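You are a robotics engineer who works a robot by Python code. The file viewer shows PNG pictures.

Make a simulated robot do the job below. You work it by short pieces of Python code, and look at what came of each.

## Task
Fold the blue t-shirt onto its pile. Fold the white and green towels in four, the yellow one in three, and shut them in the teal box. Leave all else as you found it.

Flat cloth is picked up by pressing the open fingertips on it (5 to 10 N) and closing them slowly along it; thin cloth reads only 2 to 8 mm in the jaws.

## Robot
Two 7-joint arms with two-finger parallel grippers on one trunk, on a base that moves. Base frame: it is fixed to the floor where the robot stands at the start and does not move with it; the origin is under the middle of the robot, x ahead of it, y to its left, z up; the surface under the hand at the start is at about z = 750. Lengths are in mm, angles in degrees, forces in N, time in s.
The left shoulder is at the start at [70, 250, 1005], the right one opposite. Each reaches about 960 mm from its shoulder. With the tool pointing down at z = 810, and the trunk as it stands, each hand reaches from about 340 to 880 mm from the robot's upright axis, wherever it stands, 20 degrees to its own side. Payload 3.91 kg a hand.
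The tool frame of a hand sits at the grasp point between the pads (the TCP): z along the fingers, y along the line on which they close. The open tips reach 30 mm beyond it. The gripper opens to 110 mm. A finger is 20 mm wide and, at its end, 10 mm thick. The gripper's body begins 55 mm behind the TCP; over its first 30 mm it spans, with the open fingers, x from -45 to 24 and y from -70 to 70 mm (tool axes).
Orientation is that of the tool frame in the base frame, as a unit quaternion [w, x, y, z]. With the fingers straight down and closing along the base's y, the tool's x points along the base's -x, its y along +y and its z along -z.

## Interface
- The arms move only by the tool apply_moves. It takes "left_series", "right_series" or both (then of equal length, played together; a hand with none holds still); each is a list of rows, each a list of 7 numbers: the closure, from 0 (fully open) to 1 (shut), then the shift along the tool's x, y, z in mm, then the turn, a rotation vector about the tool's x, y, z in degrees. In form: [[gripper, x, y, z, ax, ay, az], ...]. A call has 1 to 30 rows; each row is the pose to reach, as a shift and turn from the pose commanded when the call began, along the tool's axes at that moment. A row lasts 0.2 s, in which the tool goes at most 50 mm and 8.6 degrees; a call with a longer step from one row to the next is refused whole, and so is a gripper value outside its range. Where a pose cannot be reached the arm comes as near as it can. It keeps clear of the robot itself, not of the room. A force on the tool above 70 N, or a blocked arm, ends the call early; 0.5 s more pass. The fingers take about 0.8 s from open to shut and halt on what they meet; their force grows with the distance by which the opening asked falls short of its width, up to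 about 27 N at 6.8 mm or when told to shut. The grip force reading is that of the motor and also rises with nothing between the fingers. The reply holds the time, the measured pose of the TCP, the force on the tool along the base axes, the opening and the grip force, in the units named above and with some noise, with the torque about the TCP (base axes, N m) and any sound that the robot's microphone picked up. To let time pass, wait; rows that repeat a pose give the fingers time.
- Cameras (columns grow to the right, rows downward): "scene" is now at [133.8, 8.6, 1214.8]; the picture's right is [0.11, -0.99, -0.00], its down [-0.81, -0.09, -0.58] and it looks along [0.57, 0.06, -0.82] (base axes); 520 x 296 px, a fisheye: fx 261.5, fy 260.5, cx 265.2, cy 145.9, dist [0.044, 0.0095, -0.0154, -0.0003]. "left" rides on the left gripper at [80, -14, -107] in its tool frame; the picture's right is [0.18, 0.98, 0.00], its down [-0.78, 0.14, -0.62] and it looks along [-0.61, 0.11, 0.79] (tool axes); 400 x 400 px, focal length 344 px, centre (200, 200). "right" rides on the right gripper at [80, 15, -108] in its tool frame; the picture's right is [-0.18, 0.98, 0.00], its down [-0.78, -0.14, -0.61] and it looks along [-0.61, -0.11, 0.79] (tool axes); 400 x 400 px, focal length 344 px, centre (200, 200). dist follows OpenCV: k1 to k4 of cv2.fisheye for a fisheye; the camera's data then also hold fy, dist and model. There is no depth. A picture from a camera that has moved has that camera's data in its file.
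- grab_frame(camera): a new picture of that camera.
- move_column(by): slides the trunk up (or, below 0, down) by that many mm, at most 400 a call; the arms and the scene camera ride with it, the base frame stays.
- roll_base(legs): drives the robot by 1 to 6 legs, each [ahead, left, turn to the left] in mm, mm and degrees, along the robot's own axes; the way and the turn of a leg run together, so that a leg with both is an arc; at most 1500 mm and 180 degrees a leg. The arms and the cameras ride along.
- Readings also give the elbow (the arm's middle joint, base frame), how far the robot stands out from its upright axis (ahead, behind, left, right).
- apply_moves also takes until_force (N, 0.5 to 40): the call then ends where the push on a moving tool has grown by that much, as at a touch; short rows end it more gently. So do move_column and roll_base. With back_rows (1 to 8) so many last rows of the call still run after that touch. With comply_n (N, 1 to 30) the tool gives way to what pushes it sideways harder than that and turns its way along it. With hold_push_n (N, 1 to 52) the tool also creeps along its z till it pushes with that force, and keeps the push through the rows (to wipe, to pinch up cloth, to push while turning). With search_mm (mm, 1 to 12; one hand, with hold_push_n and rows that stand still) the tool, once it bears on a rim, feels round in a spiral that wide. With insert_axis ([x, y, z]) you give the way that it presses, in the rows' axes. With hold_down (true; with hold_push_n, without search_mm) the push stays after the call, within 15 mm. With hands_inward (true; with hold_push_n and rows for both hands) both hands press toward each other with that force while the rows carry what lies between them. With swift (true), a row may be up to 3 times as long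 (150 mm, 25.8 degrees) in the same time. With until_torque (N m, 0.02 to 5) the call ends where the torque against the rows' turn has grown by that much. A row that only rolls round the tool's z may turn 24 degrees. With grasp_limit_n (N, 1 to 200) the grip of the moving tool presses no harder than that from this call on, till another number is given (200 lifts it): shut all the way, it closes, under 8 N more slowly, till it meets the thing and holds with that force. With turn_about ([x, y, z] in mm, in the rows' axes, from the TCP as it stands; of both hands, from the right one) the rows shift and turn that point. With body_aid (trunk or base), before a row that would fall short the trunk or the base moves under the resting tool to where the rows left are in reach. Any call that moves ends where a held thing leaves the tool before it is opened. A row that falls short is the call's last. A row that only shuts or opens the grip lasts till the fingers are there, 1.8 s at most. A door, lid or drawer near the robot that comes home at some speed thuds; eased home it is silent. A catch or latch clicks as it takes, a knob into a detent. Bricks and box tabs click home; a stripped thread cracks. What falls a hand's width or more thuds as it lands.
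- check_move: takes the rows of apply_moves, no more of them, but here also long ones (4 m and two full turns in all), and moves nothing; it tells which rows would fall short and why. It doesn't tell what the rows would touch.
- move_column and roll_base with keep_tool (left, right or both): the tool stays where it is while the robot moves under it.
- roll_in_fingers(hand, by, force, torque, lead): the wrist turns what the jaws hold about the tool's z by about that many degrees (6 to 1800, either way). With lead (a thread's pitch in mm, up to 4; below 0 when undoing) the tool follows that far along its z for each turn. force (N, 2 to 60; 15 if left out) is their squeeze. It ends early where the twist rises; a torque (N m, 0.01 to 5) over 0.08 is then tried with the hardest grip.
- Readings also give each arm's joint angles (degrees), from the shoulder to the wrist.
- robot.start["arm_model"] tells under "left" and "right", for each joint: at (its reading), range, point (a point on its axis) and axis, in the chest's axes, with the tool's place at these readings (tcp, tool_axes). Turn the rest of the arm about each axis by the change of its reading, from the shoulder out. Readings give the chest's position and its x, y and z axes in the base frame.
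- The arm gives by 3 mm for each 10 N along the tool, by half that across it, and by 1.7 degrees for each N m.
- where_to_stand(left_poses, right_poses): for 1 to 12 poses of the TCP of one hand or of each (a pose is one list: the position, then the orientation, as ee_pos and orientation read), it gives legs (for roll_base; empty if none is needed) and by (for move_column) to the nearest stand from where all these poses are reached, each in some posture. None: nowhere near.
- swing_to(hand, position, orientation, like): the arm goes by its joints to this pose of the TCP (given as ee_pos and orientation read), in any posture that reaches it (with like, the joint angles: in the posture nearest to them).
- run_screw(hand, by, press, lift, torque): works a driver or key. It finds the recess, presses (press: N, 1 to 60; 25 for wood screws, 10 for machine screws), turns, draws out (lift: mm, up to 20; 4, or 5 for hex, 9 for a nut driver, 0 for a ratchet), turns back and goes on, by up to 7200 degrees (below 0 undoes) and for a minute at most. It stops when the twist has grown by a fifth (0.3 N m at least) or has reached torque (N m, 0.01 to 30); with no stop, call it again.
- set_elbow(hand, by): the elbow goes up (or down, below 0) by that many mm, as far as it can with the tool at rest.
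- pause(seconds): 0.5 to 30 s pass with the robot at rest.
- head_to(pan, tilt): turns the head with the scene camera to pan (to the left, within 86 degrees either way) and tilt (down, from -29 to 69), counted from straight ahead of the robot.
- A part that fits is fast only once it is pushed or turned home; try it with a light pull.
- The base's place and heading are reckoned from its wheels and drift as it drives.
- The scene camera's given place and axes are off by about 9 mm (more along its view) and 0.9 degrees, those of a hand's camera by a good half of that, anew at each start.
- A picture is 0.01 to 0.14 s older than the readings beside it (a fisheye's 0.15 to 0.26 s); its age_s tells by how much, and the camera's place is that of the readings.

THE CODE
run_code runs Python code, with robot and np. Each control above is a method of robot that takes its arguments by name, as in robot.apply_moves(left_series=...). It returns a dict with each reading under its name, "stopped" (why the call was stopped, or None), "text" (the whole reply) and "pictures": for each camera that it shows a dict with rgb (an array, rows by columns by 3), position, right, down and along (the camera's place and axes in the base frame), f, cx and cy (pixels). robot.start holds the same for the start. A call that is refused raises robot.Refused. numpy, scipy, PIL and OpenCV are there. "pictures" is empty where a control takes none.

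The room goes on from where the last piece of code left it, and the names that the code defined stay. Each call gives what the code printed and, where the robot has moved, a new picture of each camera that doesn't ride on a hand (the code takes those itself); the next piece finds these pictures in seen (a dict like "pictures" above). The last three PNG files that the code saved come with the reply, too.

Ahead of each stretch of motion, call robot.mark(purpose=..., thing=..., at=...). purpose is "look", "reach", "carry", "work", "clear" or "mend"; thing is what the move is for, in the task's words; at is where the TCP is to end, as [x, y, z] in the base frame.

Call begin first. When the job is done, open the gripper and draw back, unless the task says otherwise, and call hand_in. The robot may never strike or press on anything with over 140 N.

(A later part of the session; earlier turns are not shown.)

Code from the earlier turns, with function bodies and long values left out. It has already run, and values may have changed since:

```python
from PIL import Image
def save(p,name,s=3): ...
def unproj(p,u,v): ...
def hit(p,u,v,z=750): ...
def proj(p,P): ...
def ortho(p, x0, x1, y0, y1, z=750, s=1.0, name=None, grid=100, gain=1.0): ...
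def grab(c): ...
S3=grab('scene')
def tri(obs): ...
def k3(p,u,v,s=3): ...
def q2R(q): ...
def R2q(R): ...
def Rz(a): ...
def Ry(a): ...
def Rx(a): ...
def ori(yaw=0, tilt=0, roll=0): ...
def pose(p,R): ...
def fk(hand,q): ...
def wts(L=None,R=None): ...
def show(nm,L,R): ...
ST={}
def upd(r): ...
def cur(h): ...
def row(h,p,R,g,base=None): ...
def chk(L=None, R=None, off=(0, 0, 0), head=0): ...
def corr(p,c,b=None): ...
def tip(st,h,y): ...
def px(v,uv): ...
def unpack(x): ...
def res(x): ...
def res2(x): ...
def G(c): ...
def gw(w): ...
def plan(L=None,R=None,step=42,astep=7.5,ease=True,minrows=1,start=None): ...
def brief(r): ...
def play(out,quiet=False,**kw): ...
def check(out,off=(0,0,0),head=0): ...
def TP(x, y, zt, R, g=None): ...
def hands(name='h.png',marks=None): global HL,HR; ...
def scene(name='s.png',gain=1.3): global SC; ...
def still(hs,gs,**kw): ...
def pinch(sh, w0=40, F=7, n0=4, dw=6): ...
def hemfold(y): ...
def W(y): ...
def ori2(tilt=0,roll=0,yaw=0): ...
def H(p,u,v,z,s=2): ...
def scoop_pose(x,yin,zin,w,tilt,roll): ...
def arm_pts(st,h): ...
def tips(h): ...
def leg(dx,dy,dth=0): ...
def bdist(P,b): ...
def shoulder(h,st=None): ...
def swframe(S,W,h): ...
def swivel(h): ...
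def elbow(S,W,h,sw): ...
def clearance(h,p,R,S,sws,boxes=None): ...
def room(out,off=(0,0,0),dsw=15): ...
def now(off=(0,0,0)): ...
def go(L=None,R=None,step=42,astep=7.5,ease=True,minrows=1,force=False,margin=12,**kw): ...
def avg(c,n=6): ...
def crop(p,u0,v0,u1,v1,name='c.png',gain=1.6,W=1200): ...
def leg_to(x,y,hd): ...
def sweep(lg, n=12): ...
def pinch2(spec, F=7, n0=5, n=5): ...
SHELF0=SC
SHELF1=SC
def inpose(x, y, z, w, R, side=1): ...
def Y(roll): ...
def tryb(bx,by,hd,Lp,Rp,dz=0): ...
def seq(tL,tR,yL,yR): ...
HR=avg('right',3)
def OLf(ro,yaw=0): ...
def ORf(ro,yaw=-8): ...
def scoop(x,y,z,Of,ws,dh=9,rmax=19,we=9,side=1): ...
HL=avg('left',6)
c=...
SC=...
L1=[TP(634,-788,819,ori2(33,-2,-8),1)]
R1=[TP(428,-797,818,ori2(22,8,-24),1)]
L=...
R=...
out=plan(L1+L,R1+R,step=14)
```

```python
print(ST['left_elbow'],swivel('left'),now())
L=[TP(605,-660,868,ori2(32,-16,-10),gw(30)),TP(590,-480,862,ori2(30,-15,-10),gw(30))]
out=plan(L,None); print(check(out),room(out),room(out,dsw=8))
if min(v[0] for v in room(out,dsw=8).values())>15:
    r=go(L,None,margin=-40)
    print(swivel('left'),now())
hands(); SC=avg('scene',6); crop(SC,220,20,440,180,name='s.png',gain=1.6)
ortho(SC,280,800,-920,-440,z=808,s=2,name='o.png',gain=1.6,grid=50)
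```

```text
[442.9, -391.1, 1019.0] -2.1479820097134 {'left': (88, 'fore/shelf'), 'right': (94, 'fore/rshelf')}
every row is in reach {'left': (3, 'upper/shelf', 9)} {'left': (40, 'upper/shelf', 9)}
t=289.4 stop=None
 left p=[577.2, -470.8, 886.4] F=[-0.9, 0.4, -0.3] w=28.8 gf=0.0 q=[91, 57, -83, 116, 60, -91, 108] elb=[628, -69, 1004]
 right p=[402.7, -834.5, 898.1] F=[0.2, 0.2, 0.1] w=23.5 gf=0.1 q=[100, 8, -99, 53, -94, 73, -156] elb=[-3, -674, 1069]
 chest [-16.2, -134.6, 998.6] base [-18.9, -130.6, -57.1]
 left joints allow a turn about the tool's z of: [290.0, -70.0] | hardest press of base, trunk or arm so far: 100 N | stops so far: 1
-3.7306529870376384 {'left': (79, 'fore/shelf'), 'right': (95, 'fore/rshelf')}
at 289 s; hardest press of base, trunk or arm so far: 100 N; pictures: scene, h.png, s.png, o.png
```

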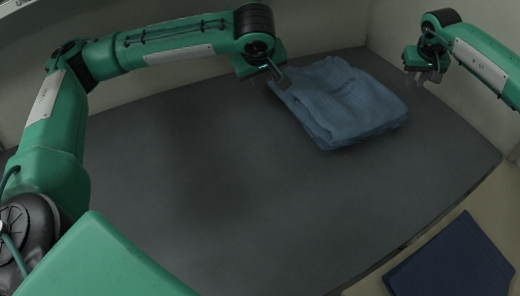

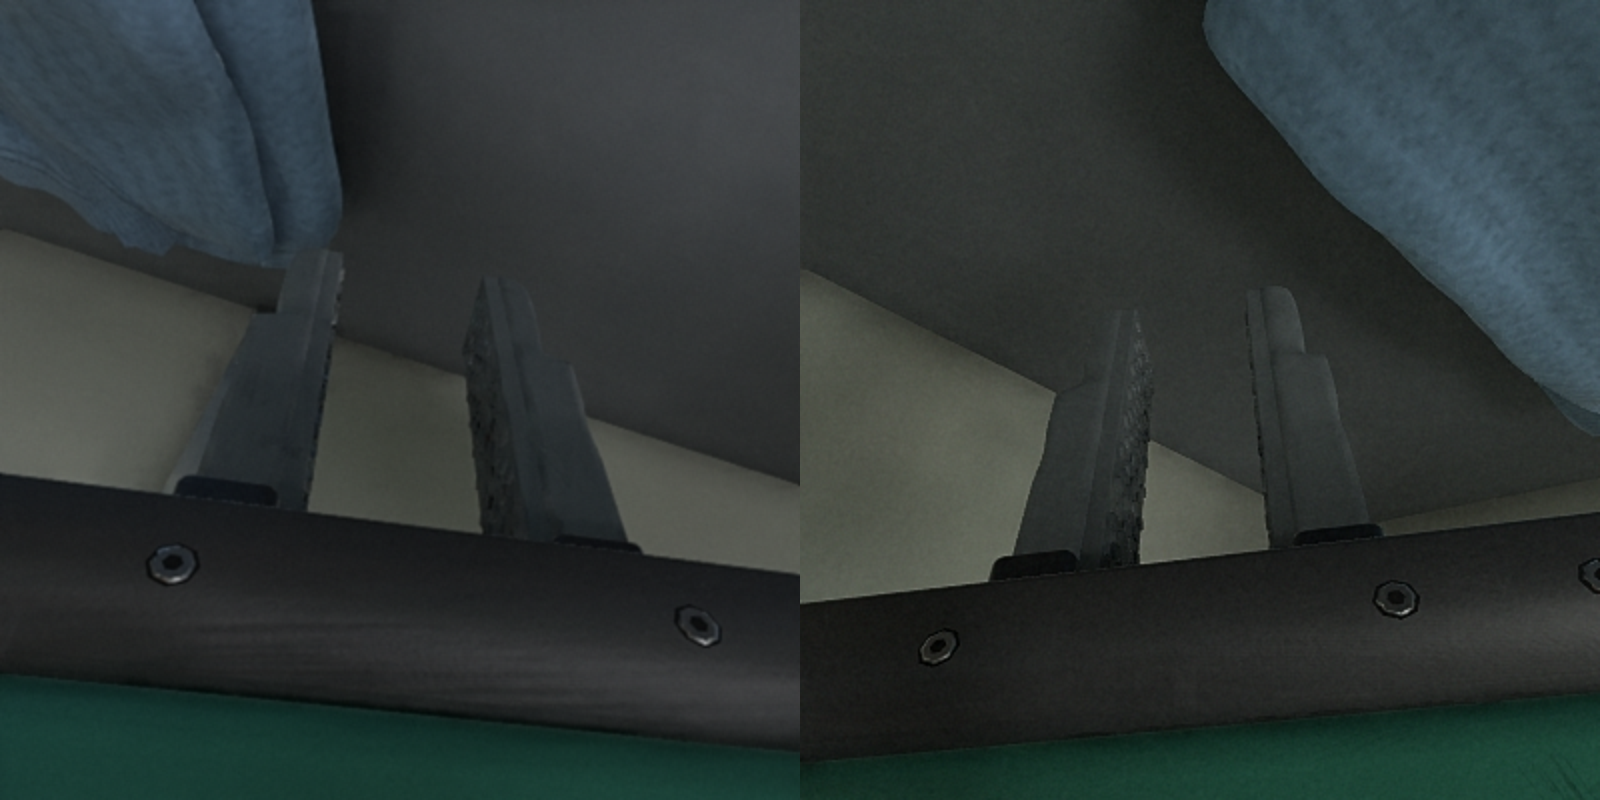

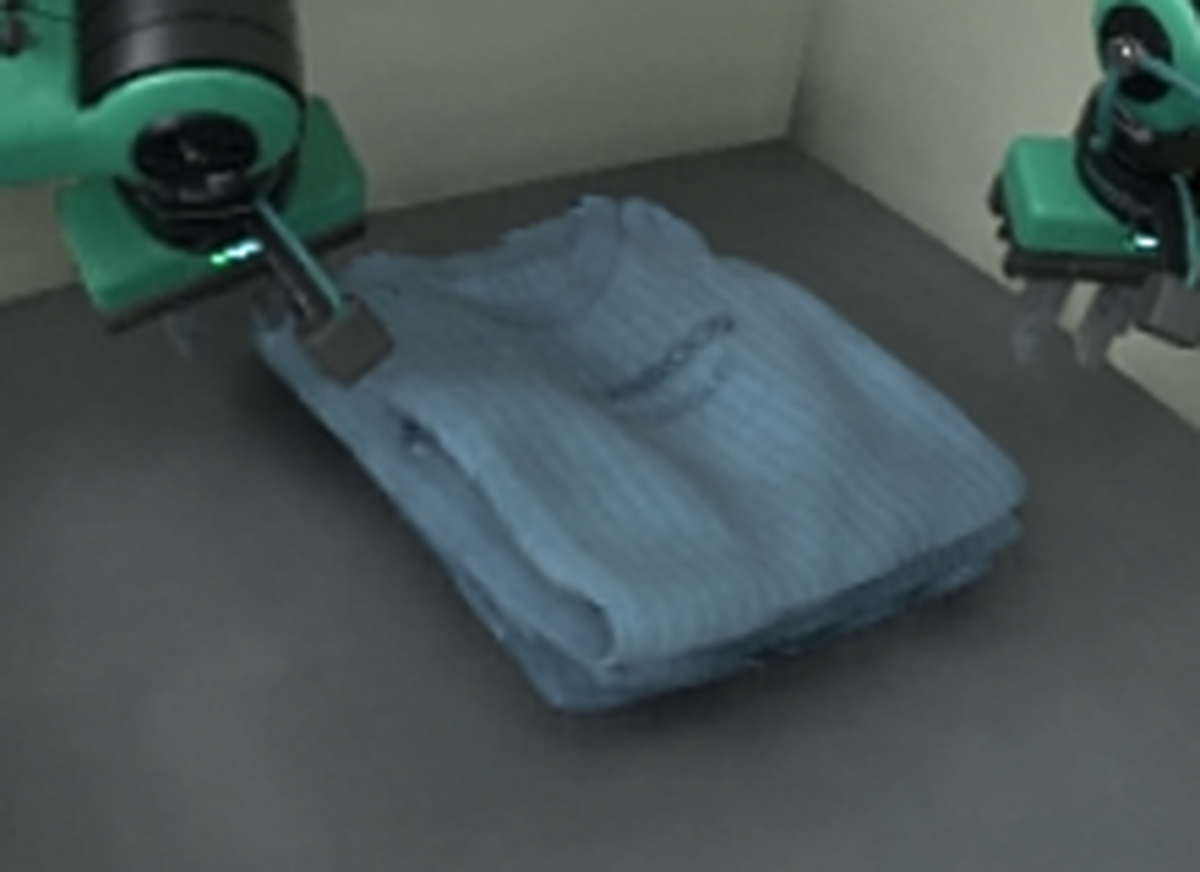

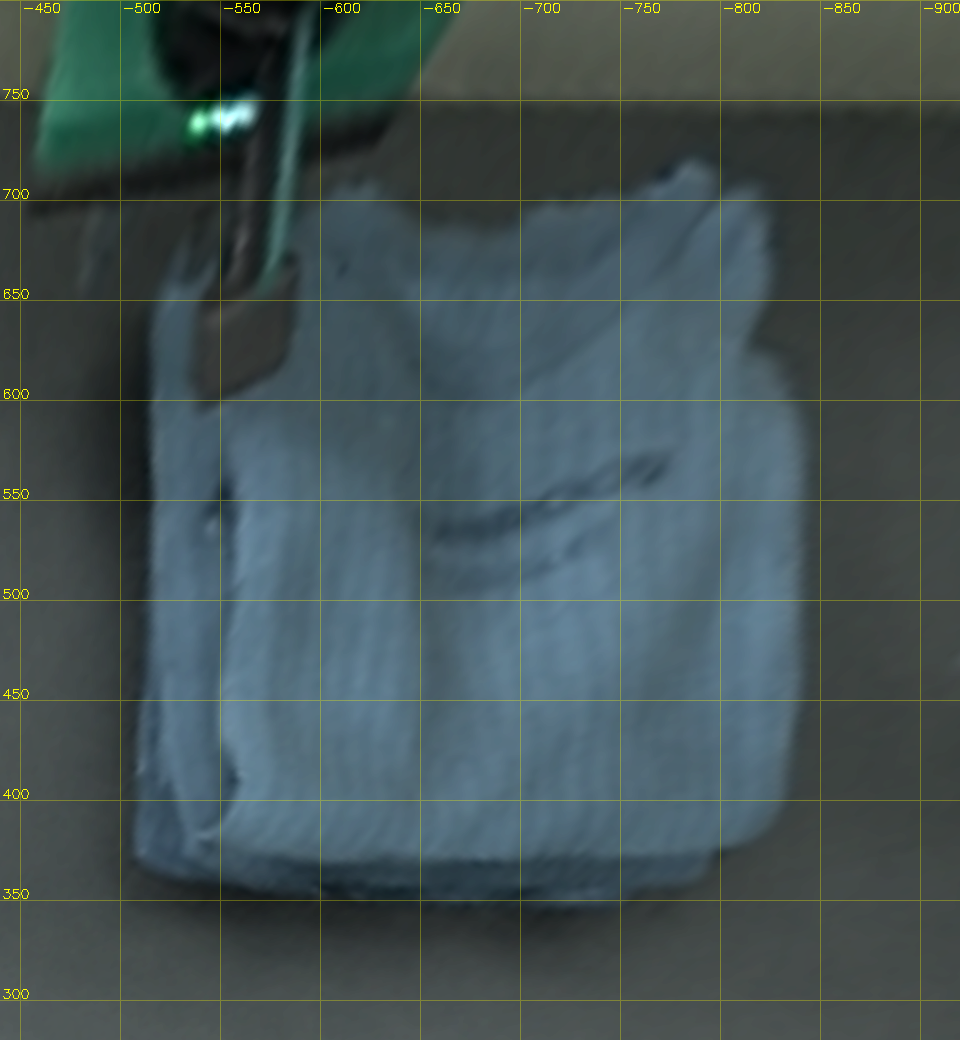

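```python
def kc(p,u,v,u0,v0,s): return (p,u0+(u+.5)/s-.5,v0+(v+.5)/s-.5)
s=1200/220
print('near right',tri([kc(SC,1022,490,220,20,s),k3(HR,408,22,2)]))
print('far left low',tri([kc(SC,255,330,220,20,s),k3(HL,340,215,2)]))
print('collar L',tri([kc(SC,375,255,220,20,s),k3(HL,160,248,2)]))
a=ortho(HL,520,760,-700,-460,z=803,s=3,grid=20,gain=1.8); b=ortho(HR,340,580,-900,-660,z=812,s=3,grid=20,gain=1.8)
Image.fromarray(np.hstack([a,b])).save('a.png')
```

```text
near right (array([ 385.2, -822.9,  804.1]), [1.0, 1.0])
far left low (array([ 690.3, -540.3,  780.3]), [6.1, 6.1])
collar L (array([ 756.6, -651.9,  774.9]), [2.8, 2.8])
at 289 s; hardest press of base, trunk or arm so far: 100 N; pictures: a.png
```

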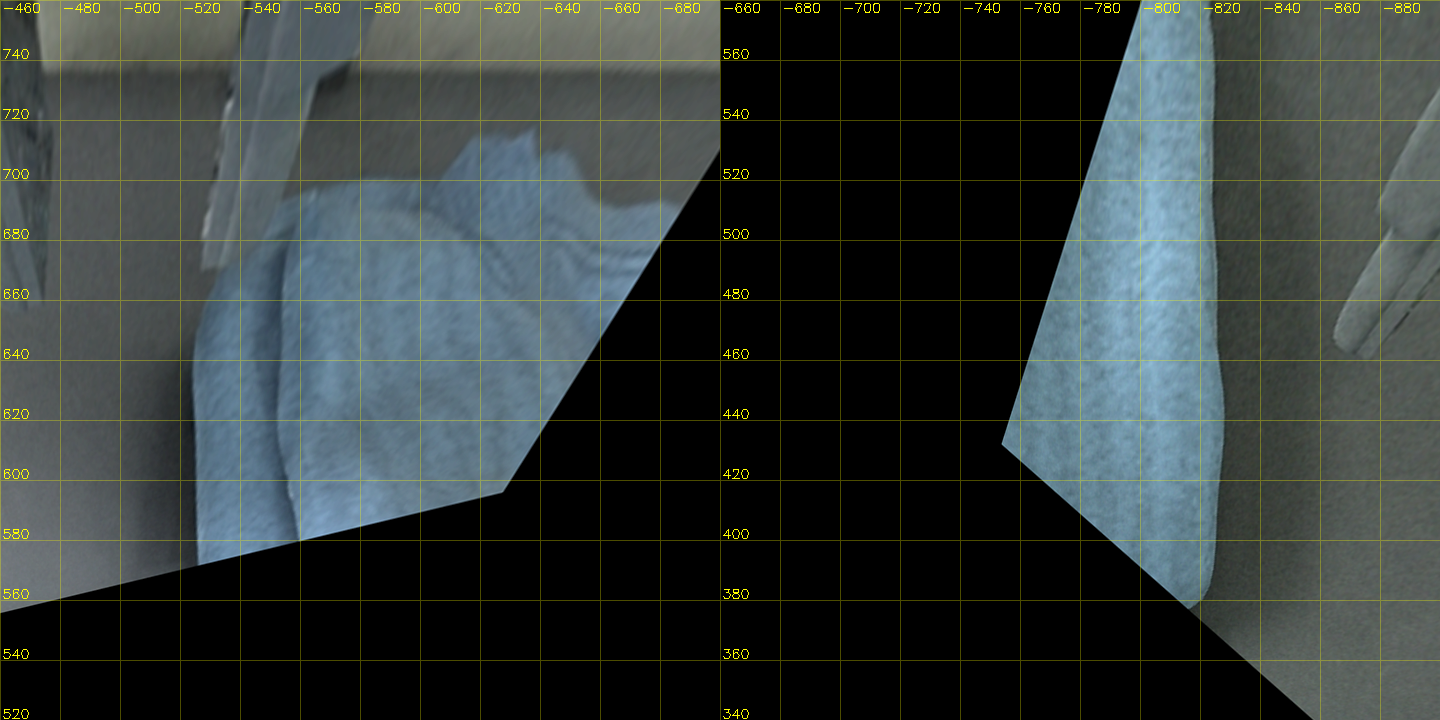

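```python
save({'rgb':np.clip(SHELF0['rgb']*1.2,0,255)},'a.png'); save({'rgb':np.clip(SHELF1['rgb']*1.2,0,255)},'b.png')
ortho(SHELF0,480,900,-700,480,z=1195,s=1.3,name='o.png',gain=1.3)
for p in(SHELF0,SHELF1,S3): print(np.round(p['position']),np.round(p['along'],2))
```

```text
[  43. -152. 1619.] [ 0.67 -0.12 -0.73]
[-241.   21. 1618.] [ 0.67 -0.12 -0.73]
[ 160.   -0. 1282.] [ 0.96  0.   -0.26]
at 289 s; hardest press of base, trunk or arm so far: 100 N; pictures: a.png, b.png, o.png
```

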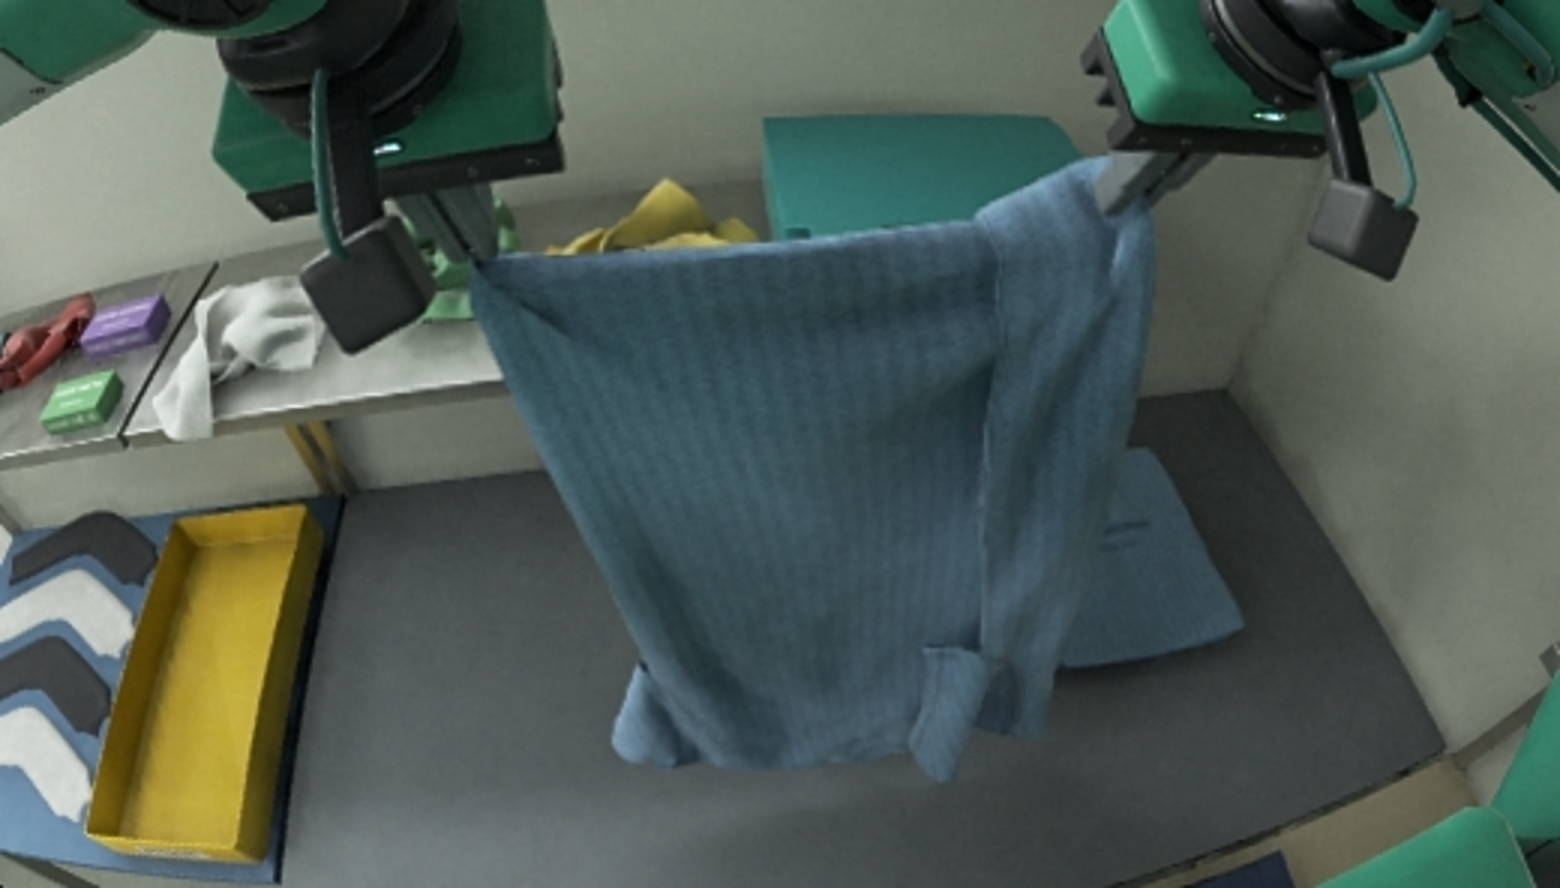

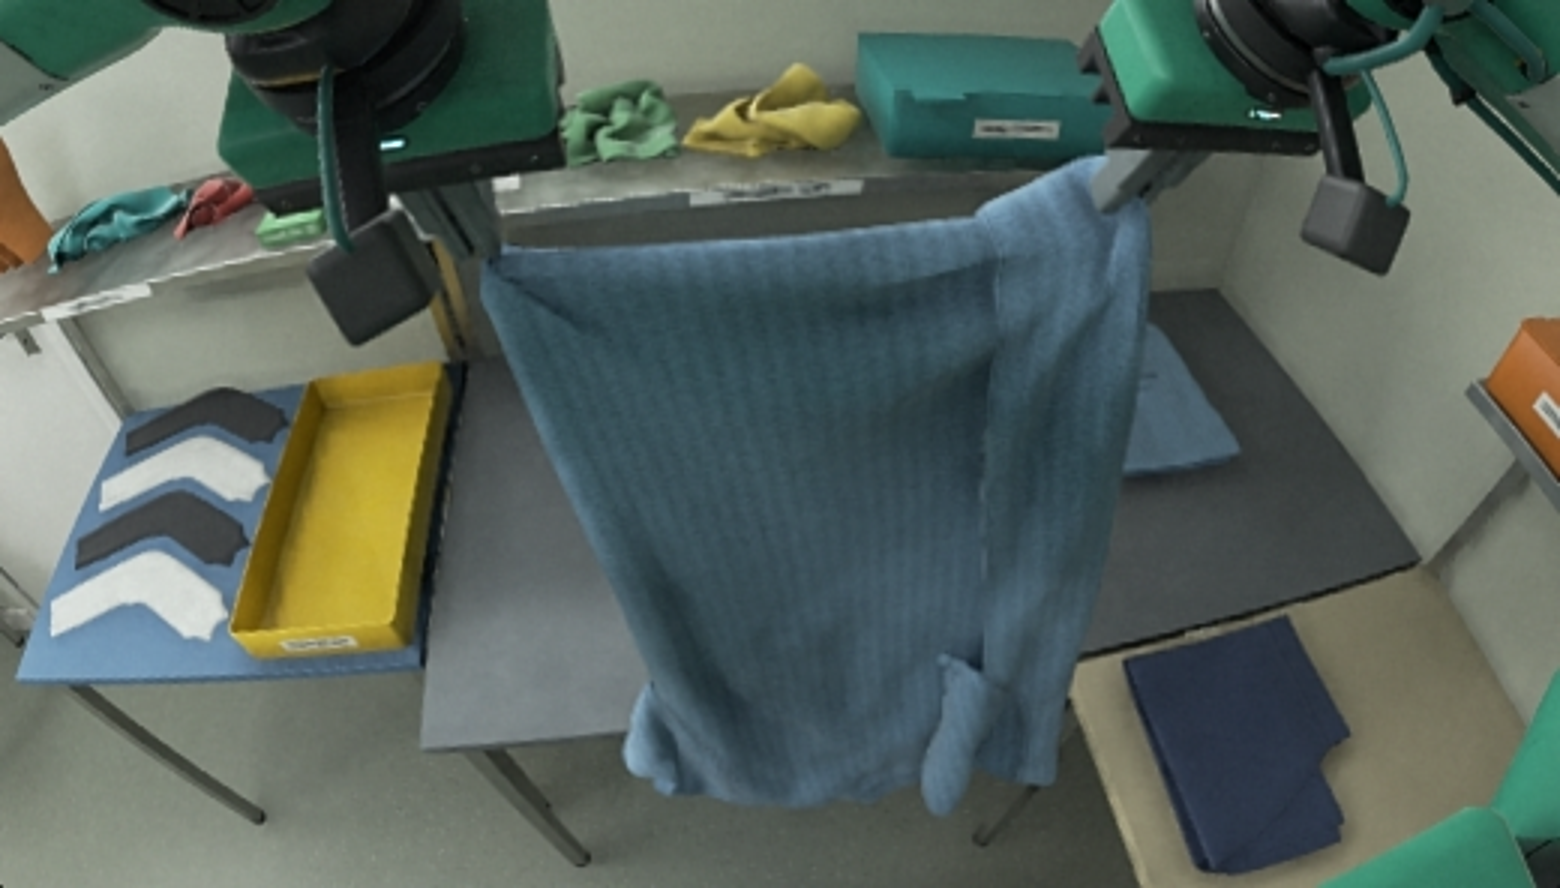

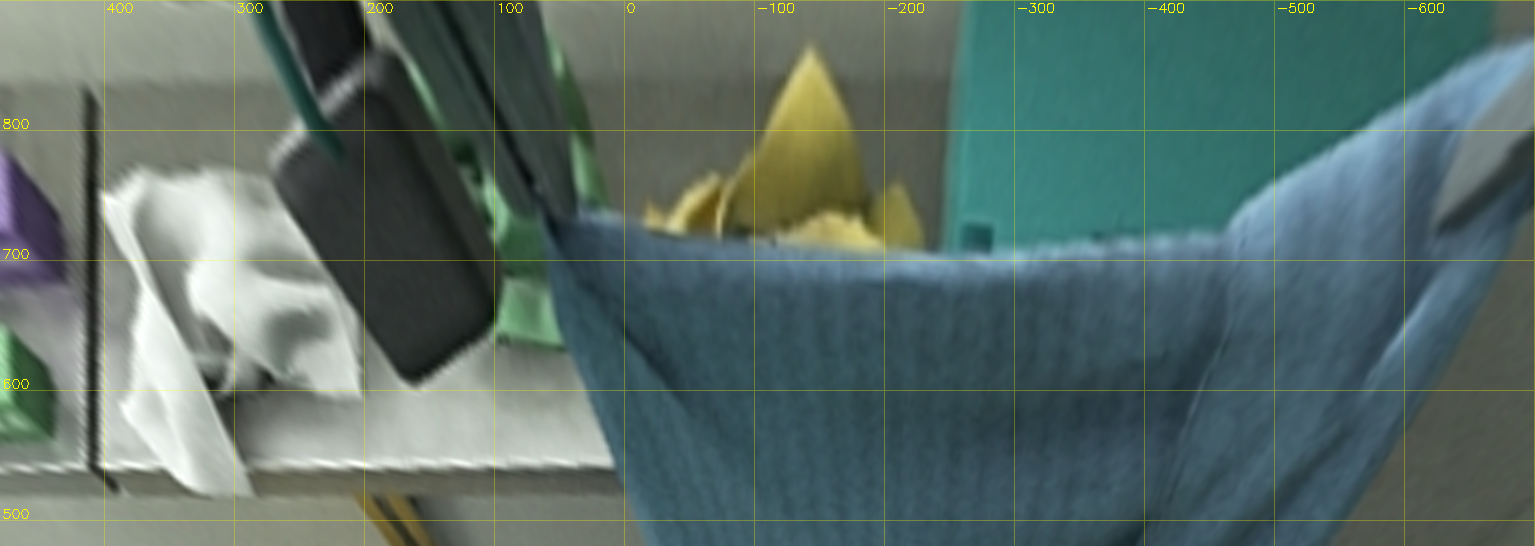

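```python
def fromfinal(B,w):
    # waypoint given for the stand B -> the same arm posture from the present stand
    b=np.array(ST['robot x, y, heading']); Q=Rz(b[2]-B[2]); p=np.array([b[0],b[1],0])+Q@(w[0]-np.array([B[0],B[1],0.]))
    return (p,Q@w[1],w[2])
B=(-130,-50,0)
L=[fromfinal(B,TP(400,230,875,ori(0,25,0),gw(40)))]; R=[fromfinal(B,TP(410,-260,890,ori(0,25,0),gw(40)))]
out=plan(L,R); print(len(out['left']),check(out),room(out),room(out,dsw=8))
print(L[0][0].round(),R[0][0].round())
```

```text
10 every row is in reach {'left': (-19, 'upper/shelf', 9), 'right': (65, 'upper/rshelf', 5)} {'left': (20, 'upper/shelf', 9), 'right': (62, 'upper/rshelf', 4)}
[ 497. -413.  901.] [  91. -688.  916.]
at 289 s; hardest press of base, trunk or arm so far: 100 N; pictures: scene
```

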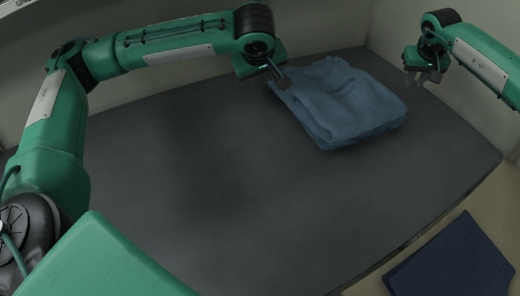

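```python
robot.mark(purpose='reach',thing='teal box',at=[400,-260,1316])
B=(-150,-50,0)
R=[fromfinal(B,TP(400,-260,900,ori(0,20,0),gw(40)))]
r=go(None,R,quiet=True)
lg=leg_to(*B); s=sweep(lg); print(lg,s)
if min(v[0] for v in s[0].values())>30 and s[1]>300:
    r=upd(robot.roll_base(legs=[lg])); brief(r)
    print([ (dz,now((0,0,dz))) for dz in range(0,451,50)])
SC=avg('scene',4); save({'rgb':np.clip(SC['rgb']*1.3,0,255)},'s.png')
```

```text
[-160.27769528816862, 8.58162405014346, 57.1] ({'left': (70, 'fore/shelf'), 'right': (64, 'upper/rshelf')}, 313)
t=295.6 stop=None
 left p=[459.8, 264.9, 886.7] F=[-1.0, -0.7, 0.0] w=28.8 gf=0.1 q=[91, 58, -83, 116, 60, -90, 107] elb=[150, 526, 1004]
 right p=[390.1, -261.7, 928.2] F=[-0.1, 0.2, 0.3] w=39.6 gf=0.0 q=[112, 51, -98, 121, -93, 84, -110] elb=[172, -600, 1096]
 chest [-145.6, -51.4, 999.3] base [-150.6, -52.5, 0.3]
 hardest press of base, trunk or arm so far: 100 N | stops so far: 1
[(0, {'left': (157, 'hand/shelf'), 'right': (162, 'hand/shelf')}), (50, {'left': (115, 'hand/shelf'), 'right': (145, 'hand/shelf')}), (100, {'left': (83, 'hand/shelf'), 'right': (128, 'hand/shelf')}), (150, {'left': (58, 'hand/shelf'), 'right': (127, 'hand/shelf')}), (200, {'left': (38, 'hand/shelf'), 'right': (129, 'hand/shelf')}), (250, {'left': (50, 'hand/shelf'), 'right': (140, 'hand/shelf')}), (300, {'left': (87, 'hand/shelf'), 'right': (166, 'hand/shelf')}), (350, {'left': (122, 'hand/shelf'), 'right': (196, 'upper/rshelf')}), (400, {'left': (165, 'hand/shelf'), 'right': (222, 'upper/rshelf')}), (450, {'left': (212, 'hand/shelf'), 'right': (254, 'upper/rshelf')})]
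at 296 s; hardest press of base, trunk or arm so far: 100 N; pictures: scene, s.png
```

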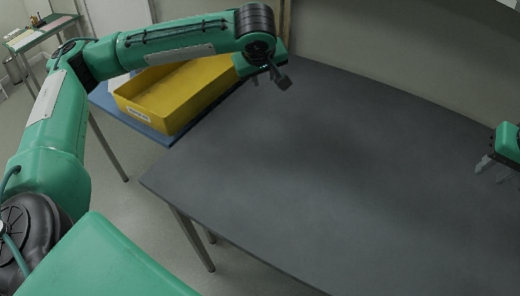

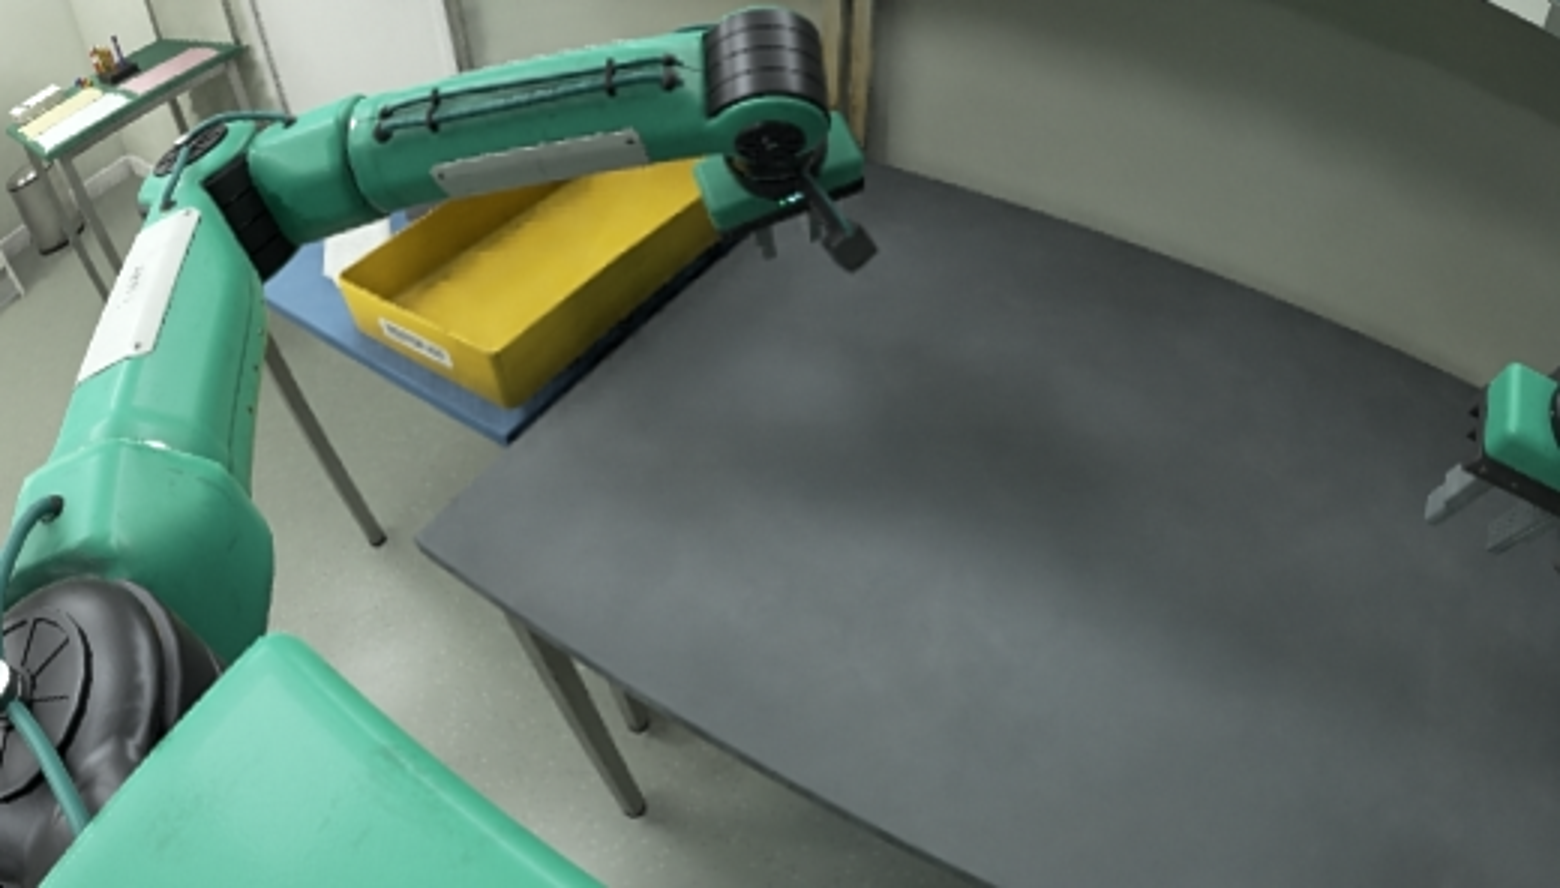

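```python
r=go([TP(420,240,900,ori(0,22,0),gw(40))],None,quiet=True)
print(min(min(v[0] for v in now((0,0,dz)).values()) for dz in range(0,401,25)))
upd(robot.head_to(pan=0,tilt=38))
r=upd(robot.move_column(by=400)); brief(r)
SC=avg('scene',8); save({'rgb':np.clip(SC['rgb']*1.2,0,255)},'s.png'); SH2=SC
ortho(SC,480,900,-700,480,z=1195,s=1.3,name='o.png',gain=1.2)
hands()
```

```text
112
t=305.1 stop=None
 left p=[409.6, 240.9, 1325.7] F=[-0.5, -0.8, -0.4] w=39.6 gf=0.0 q=[96, 61, -81, 119, 81, -90, 57] elb=[129, 539, 1426]
 right p=[390.7, -261.9, 1327.3] F=[-0.1, 0.1, 0.0] w=39.6 gf=0.0 q=[112, 51, -98, 121, -93, 84, -110] elb=[171, -600, 1495]
 chest [-144.4, -51.4, 1398.9] base [-150.6, -52.6, 0.3]
 hardest press of base, trunk or arm so far: 100 N | stops so far: 1
at 305 s; hardest press of base, trunk or arm so far: 100 N; pictures: scene, s.png, o.png, h.png
```

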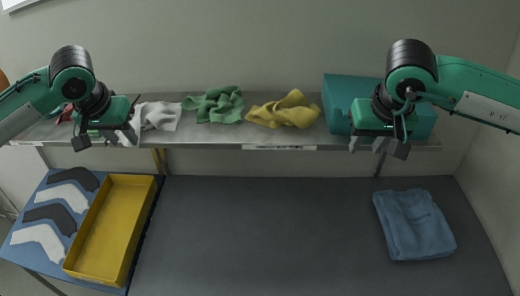

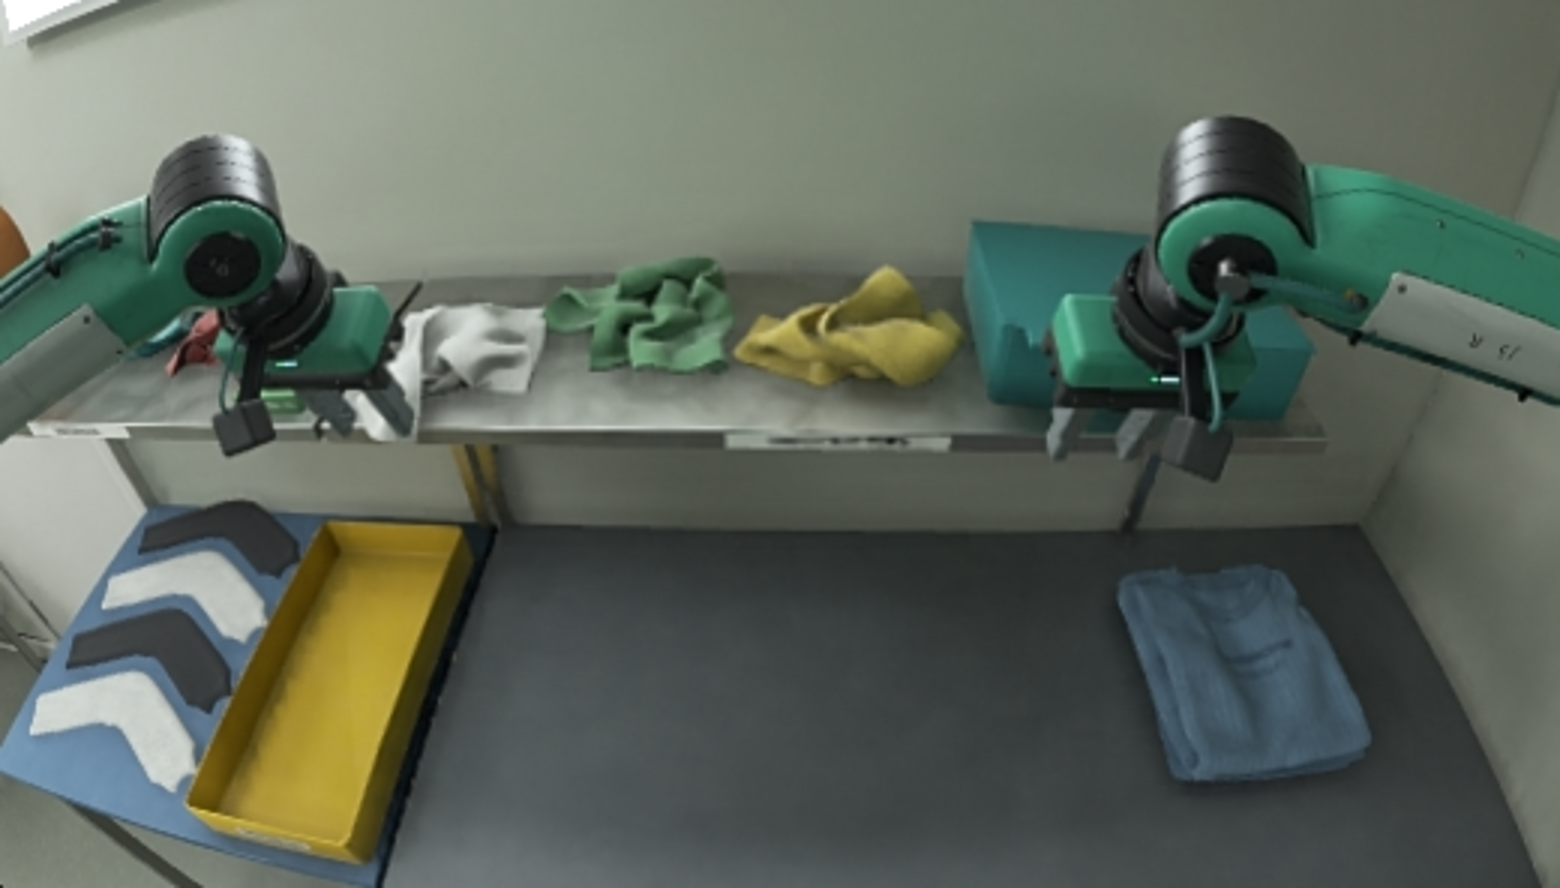

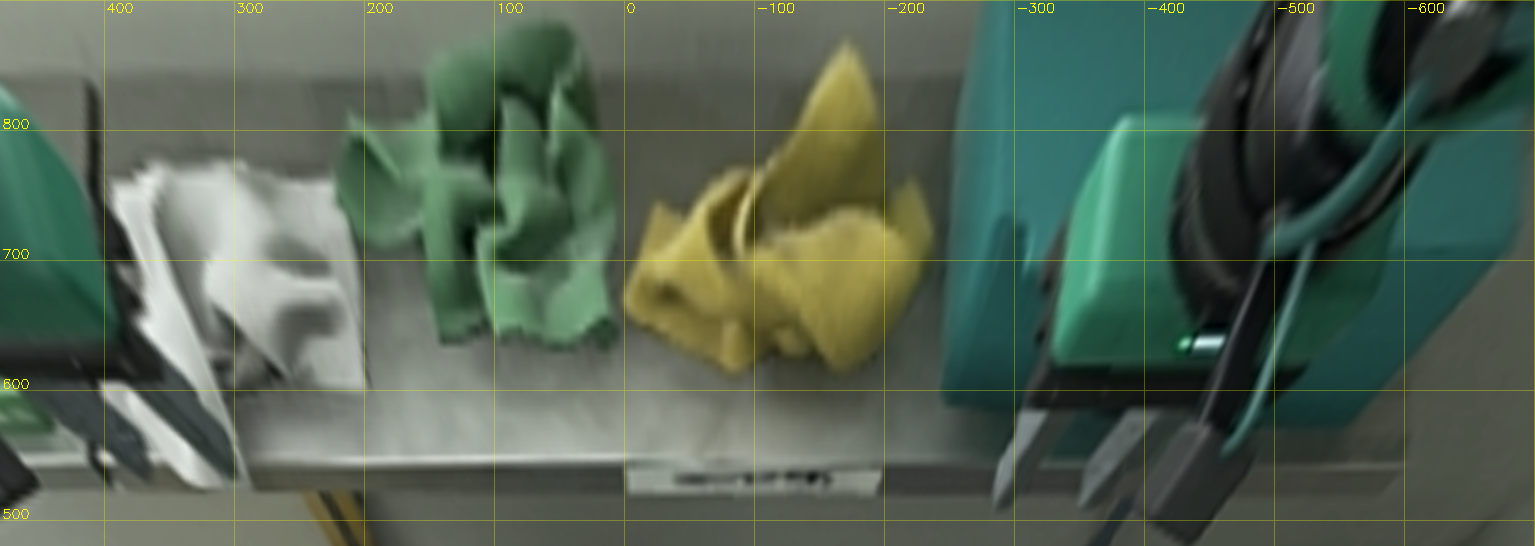

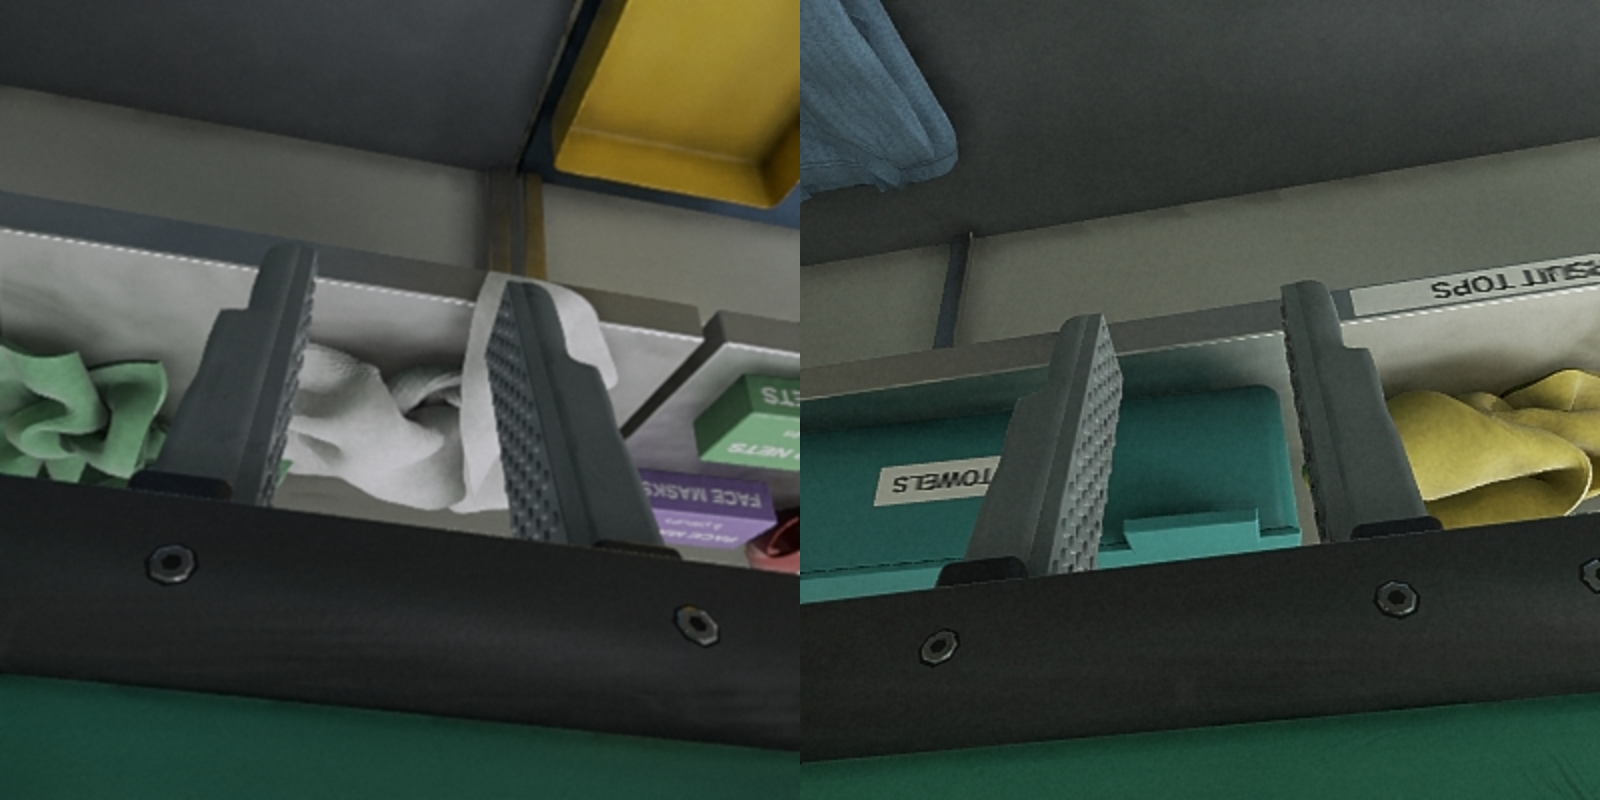

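```python
HR=avg('right',6); HRb=HR
def cr(p,u0,v0,u1,v1,W=780,gain=1.7):
    a=np.clip(np.asarray(p['rgb'],float)[v0:v1,u0:u1]*gain,0,255).astype(np.uint8); s=W/a.shape[1]
    return np.array(Image.fromarray(a).resize((W,int(round(a.shape[0]*s))),Image.LANCZOS))
def bb(p,P,m=8):
    u=proj(p,np.array(P,float)); return int(max(0,u[:,0].min()-m)),int(max(0,u[:,1].min()-m)),int(min(p['rgb'].shape[1],u[:,0].max()+m)),int(min(p['rgb'].shape[0],u[:,1].max()+m))
P=[(x,y,z) for x in(560,830) for y in(-230,-590) for z in(1185,1300)]
ims=[]
for p in(S3,SHELF1,SH2,SHELF0):
    b=bb(p,P); print(b); ims.append(cr(p,*b))
h=max(i.shape[0] for i in ims); ims=[np.pad(i,((0,h-i.shape[0]),(0,0),(0,0))) for i in ims]
Image.fromarray(np.vstack([np.hstack(ims[:2]),np.hstack(ims[2:])])).save('a.png')
Image.fromarray(cr(HR,0,160,300,310,1500,2.0)[::-1,::-1]).save('b.png')
```

```text
(343, 62, 520, 148)
(270, 0, 397, 65)
(304, 57, 458, 152)
(238, 22, 401, 121)
at 305 s; hardest press of base, trunk or arm so far: 100 N; pictures: a.png, b.png
```

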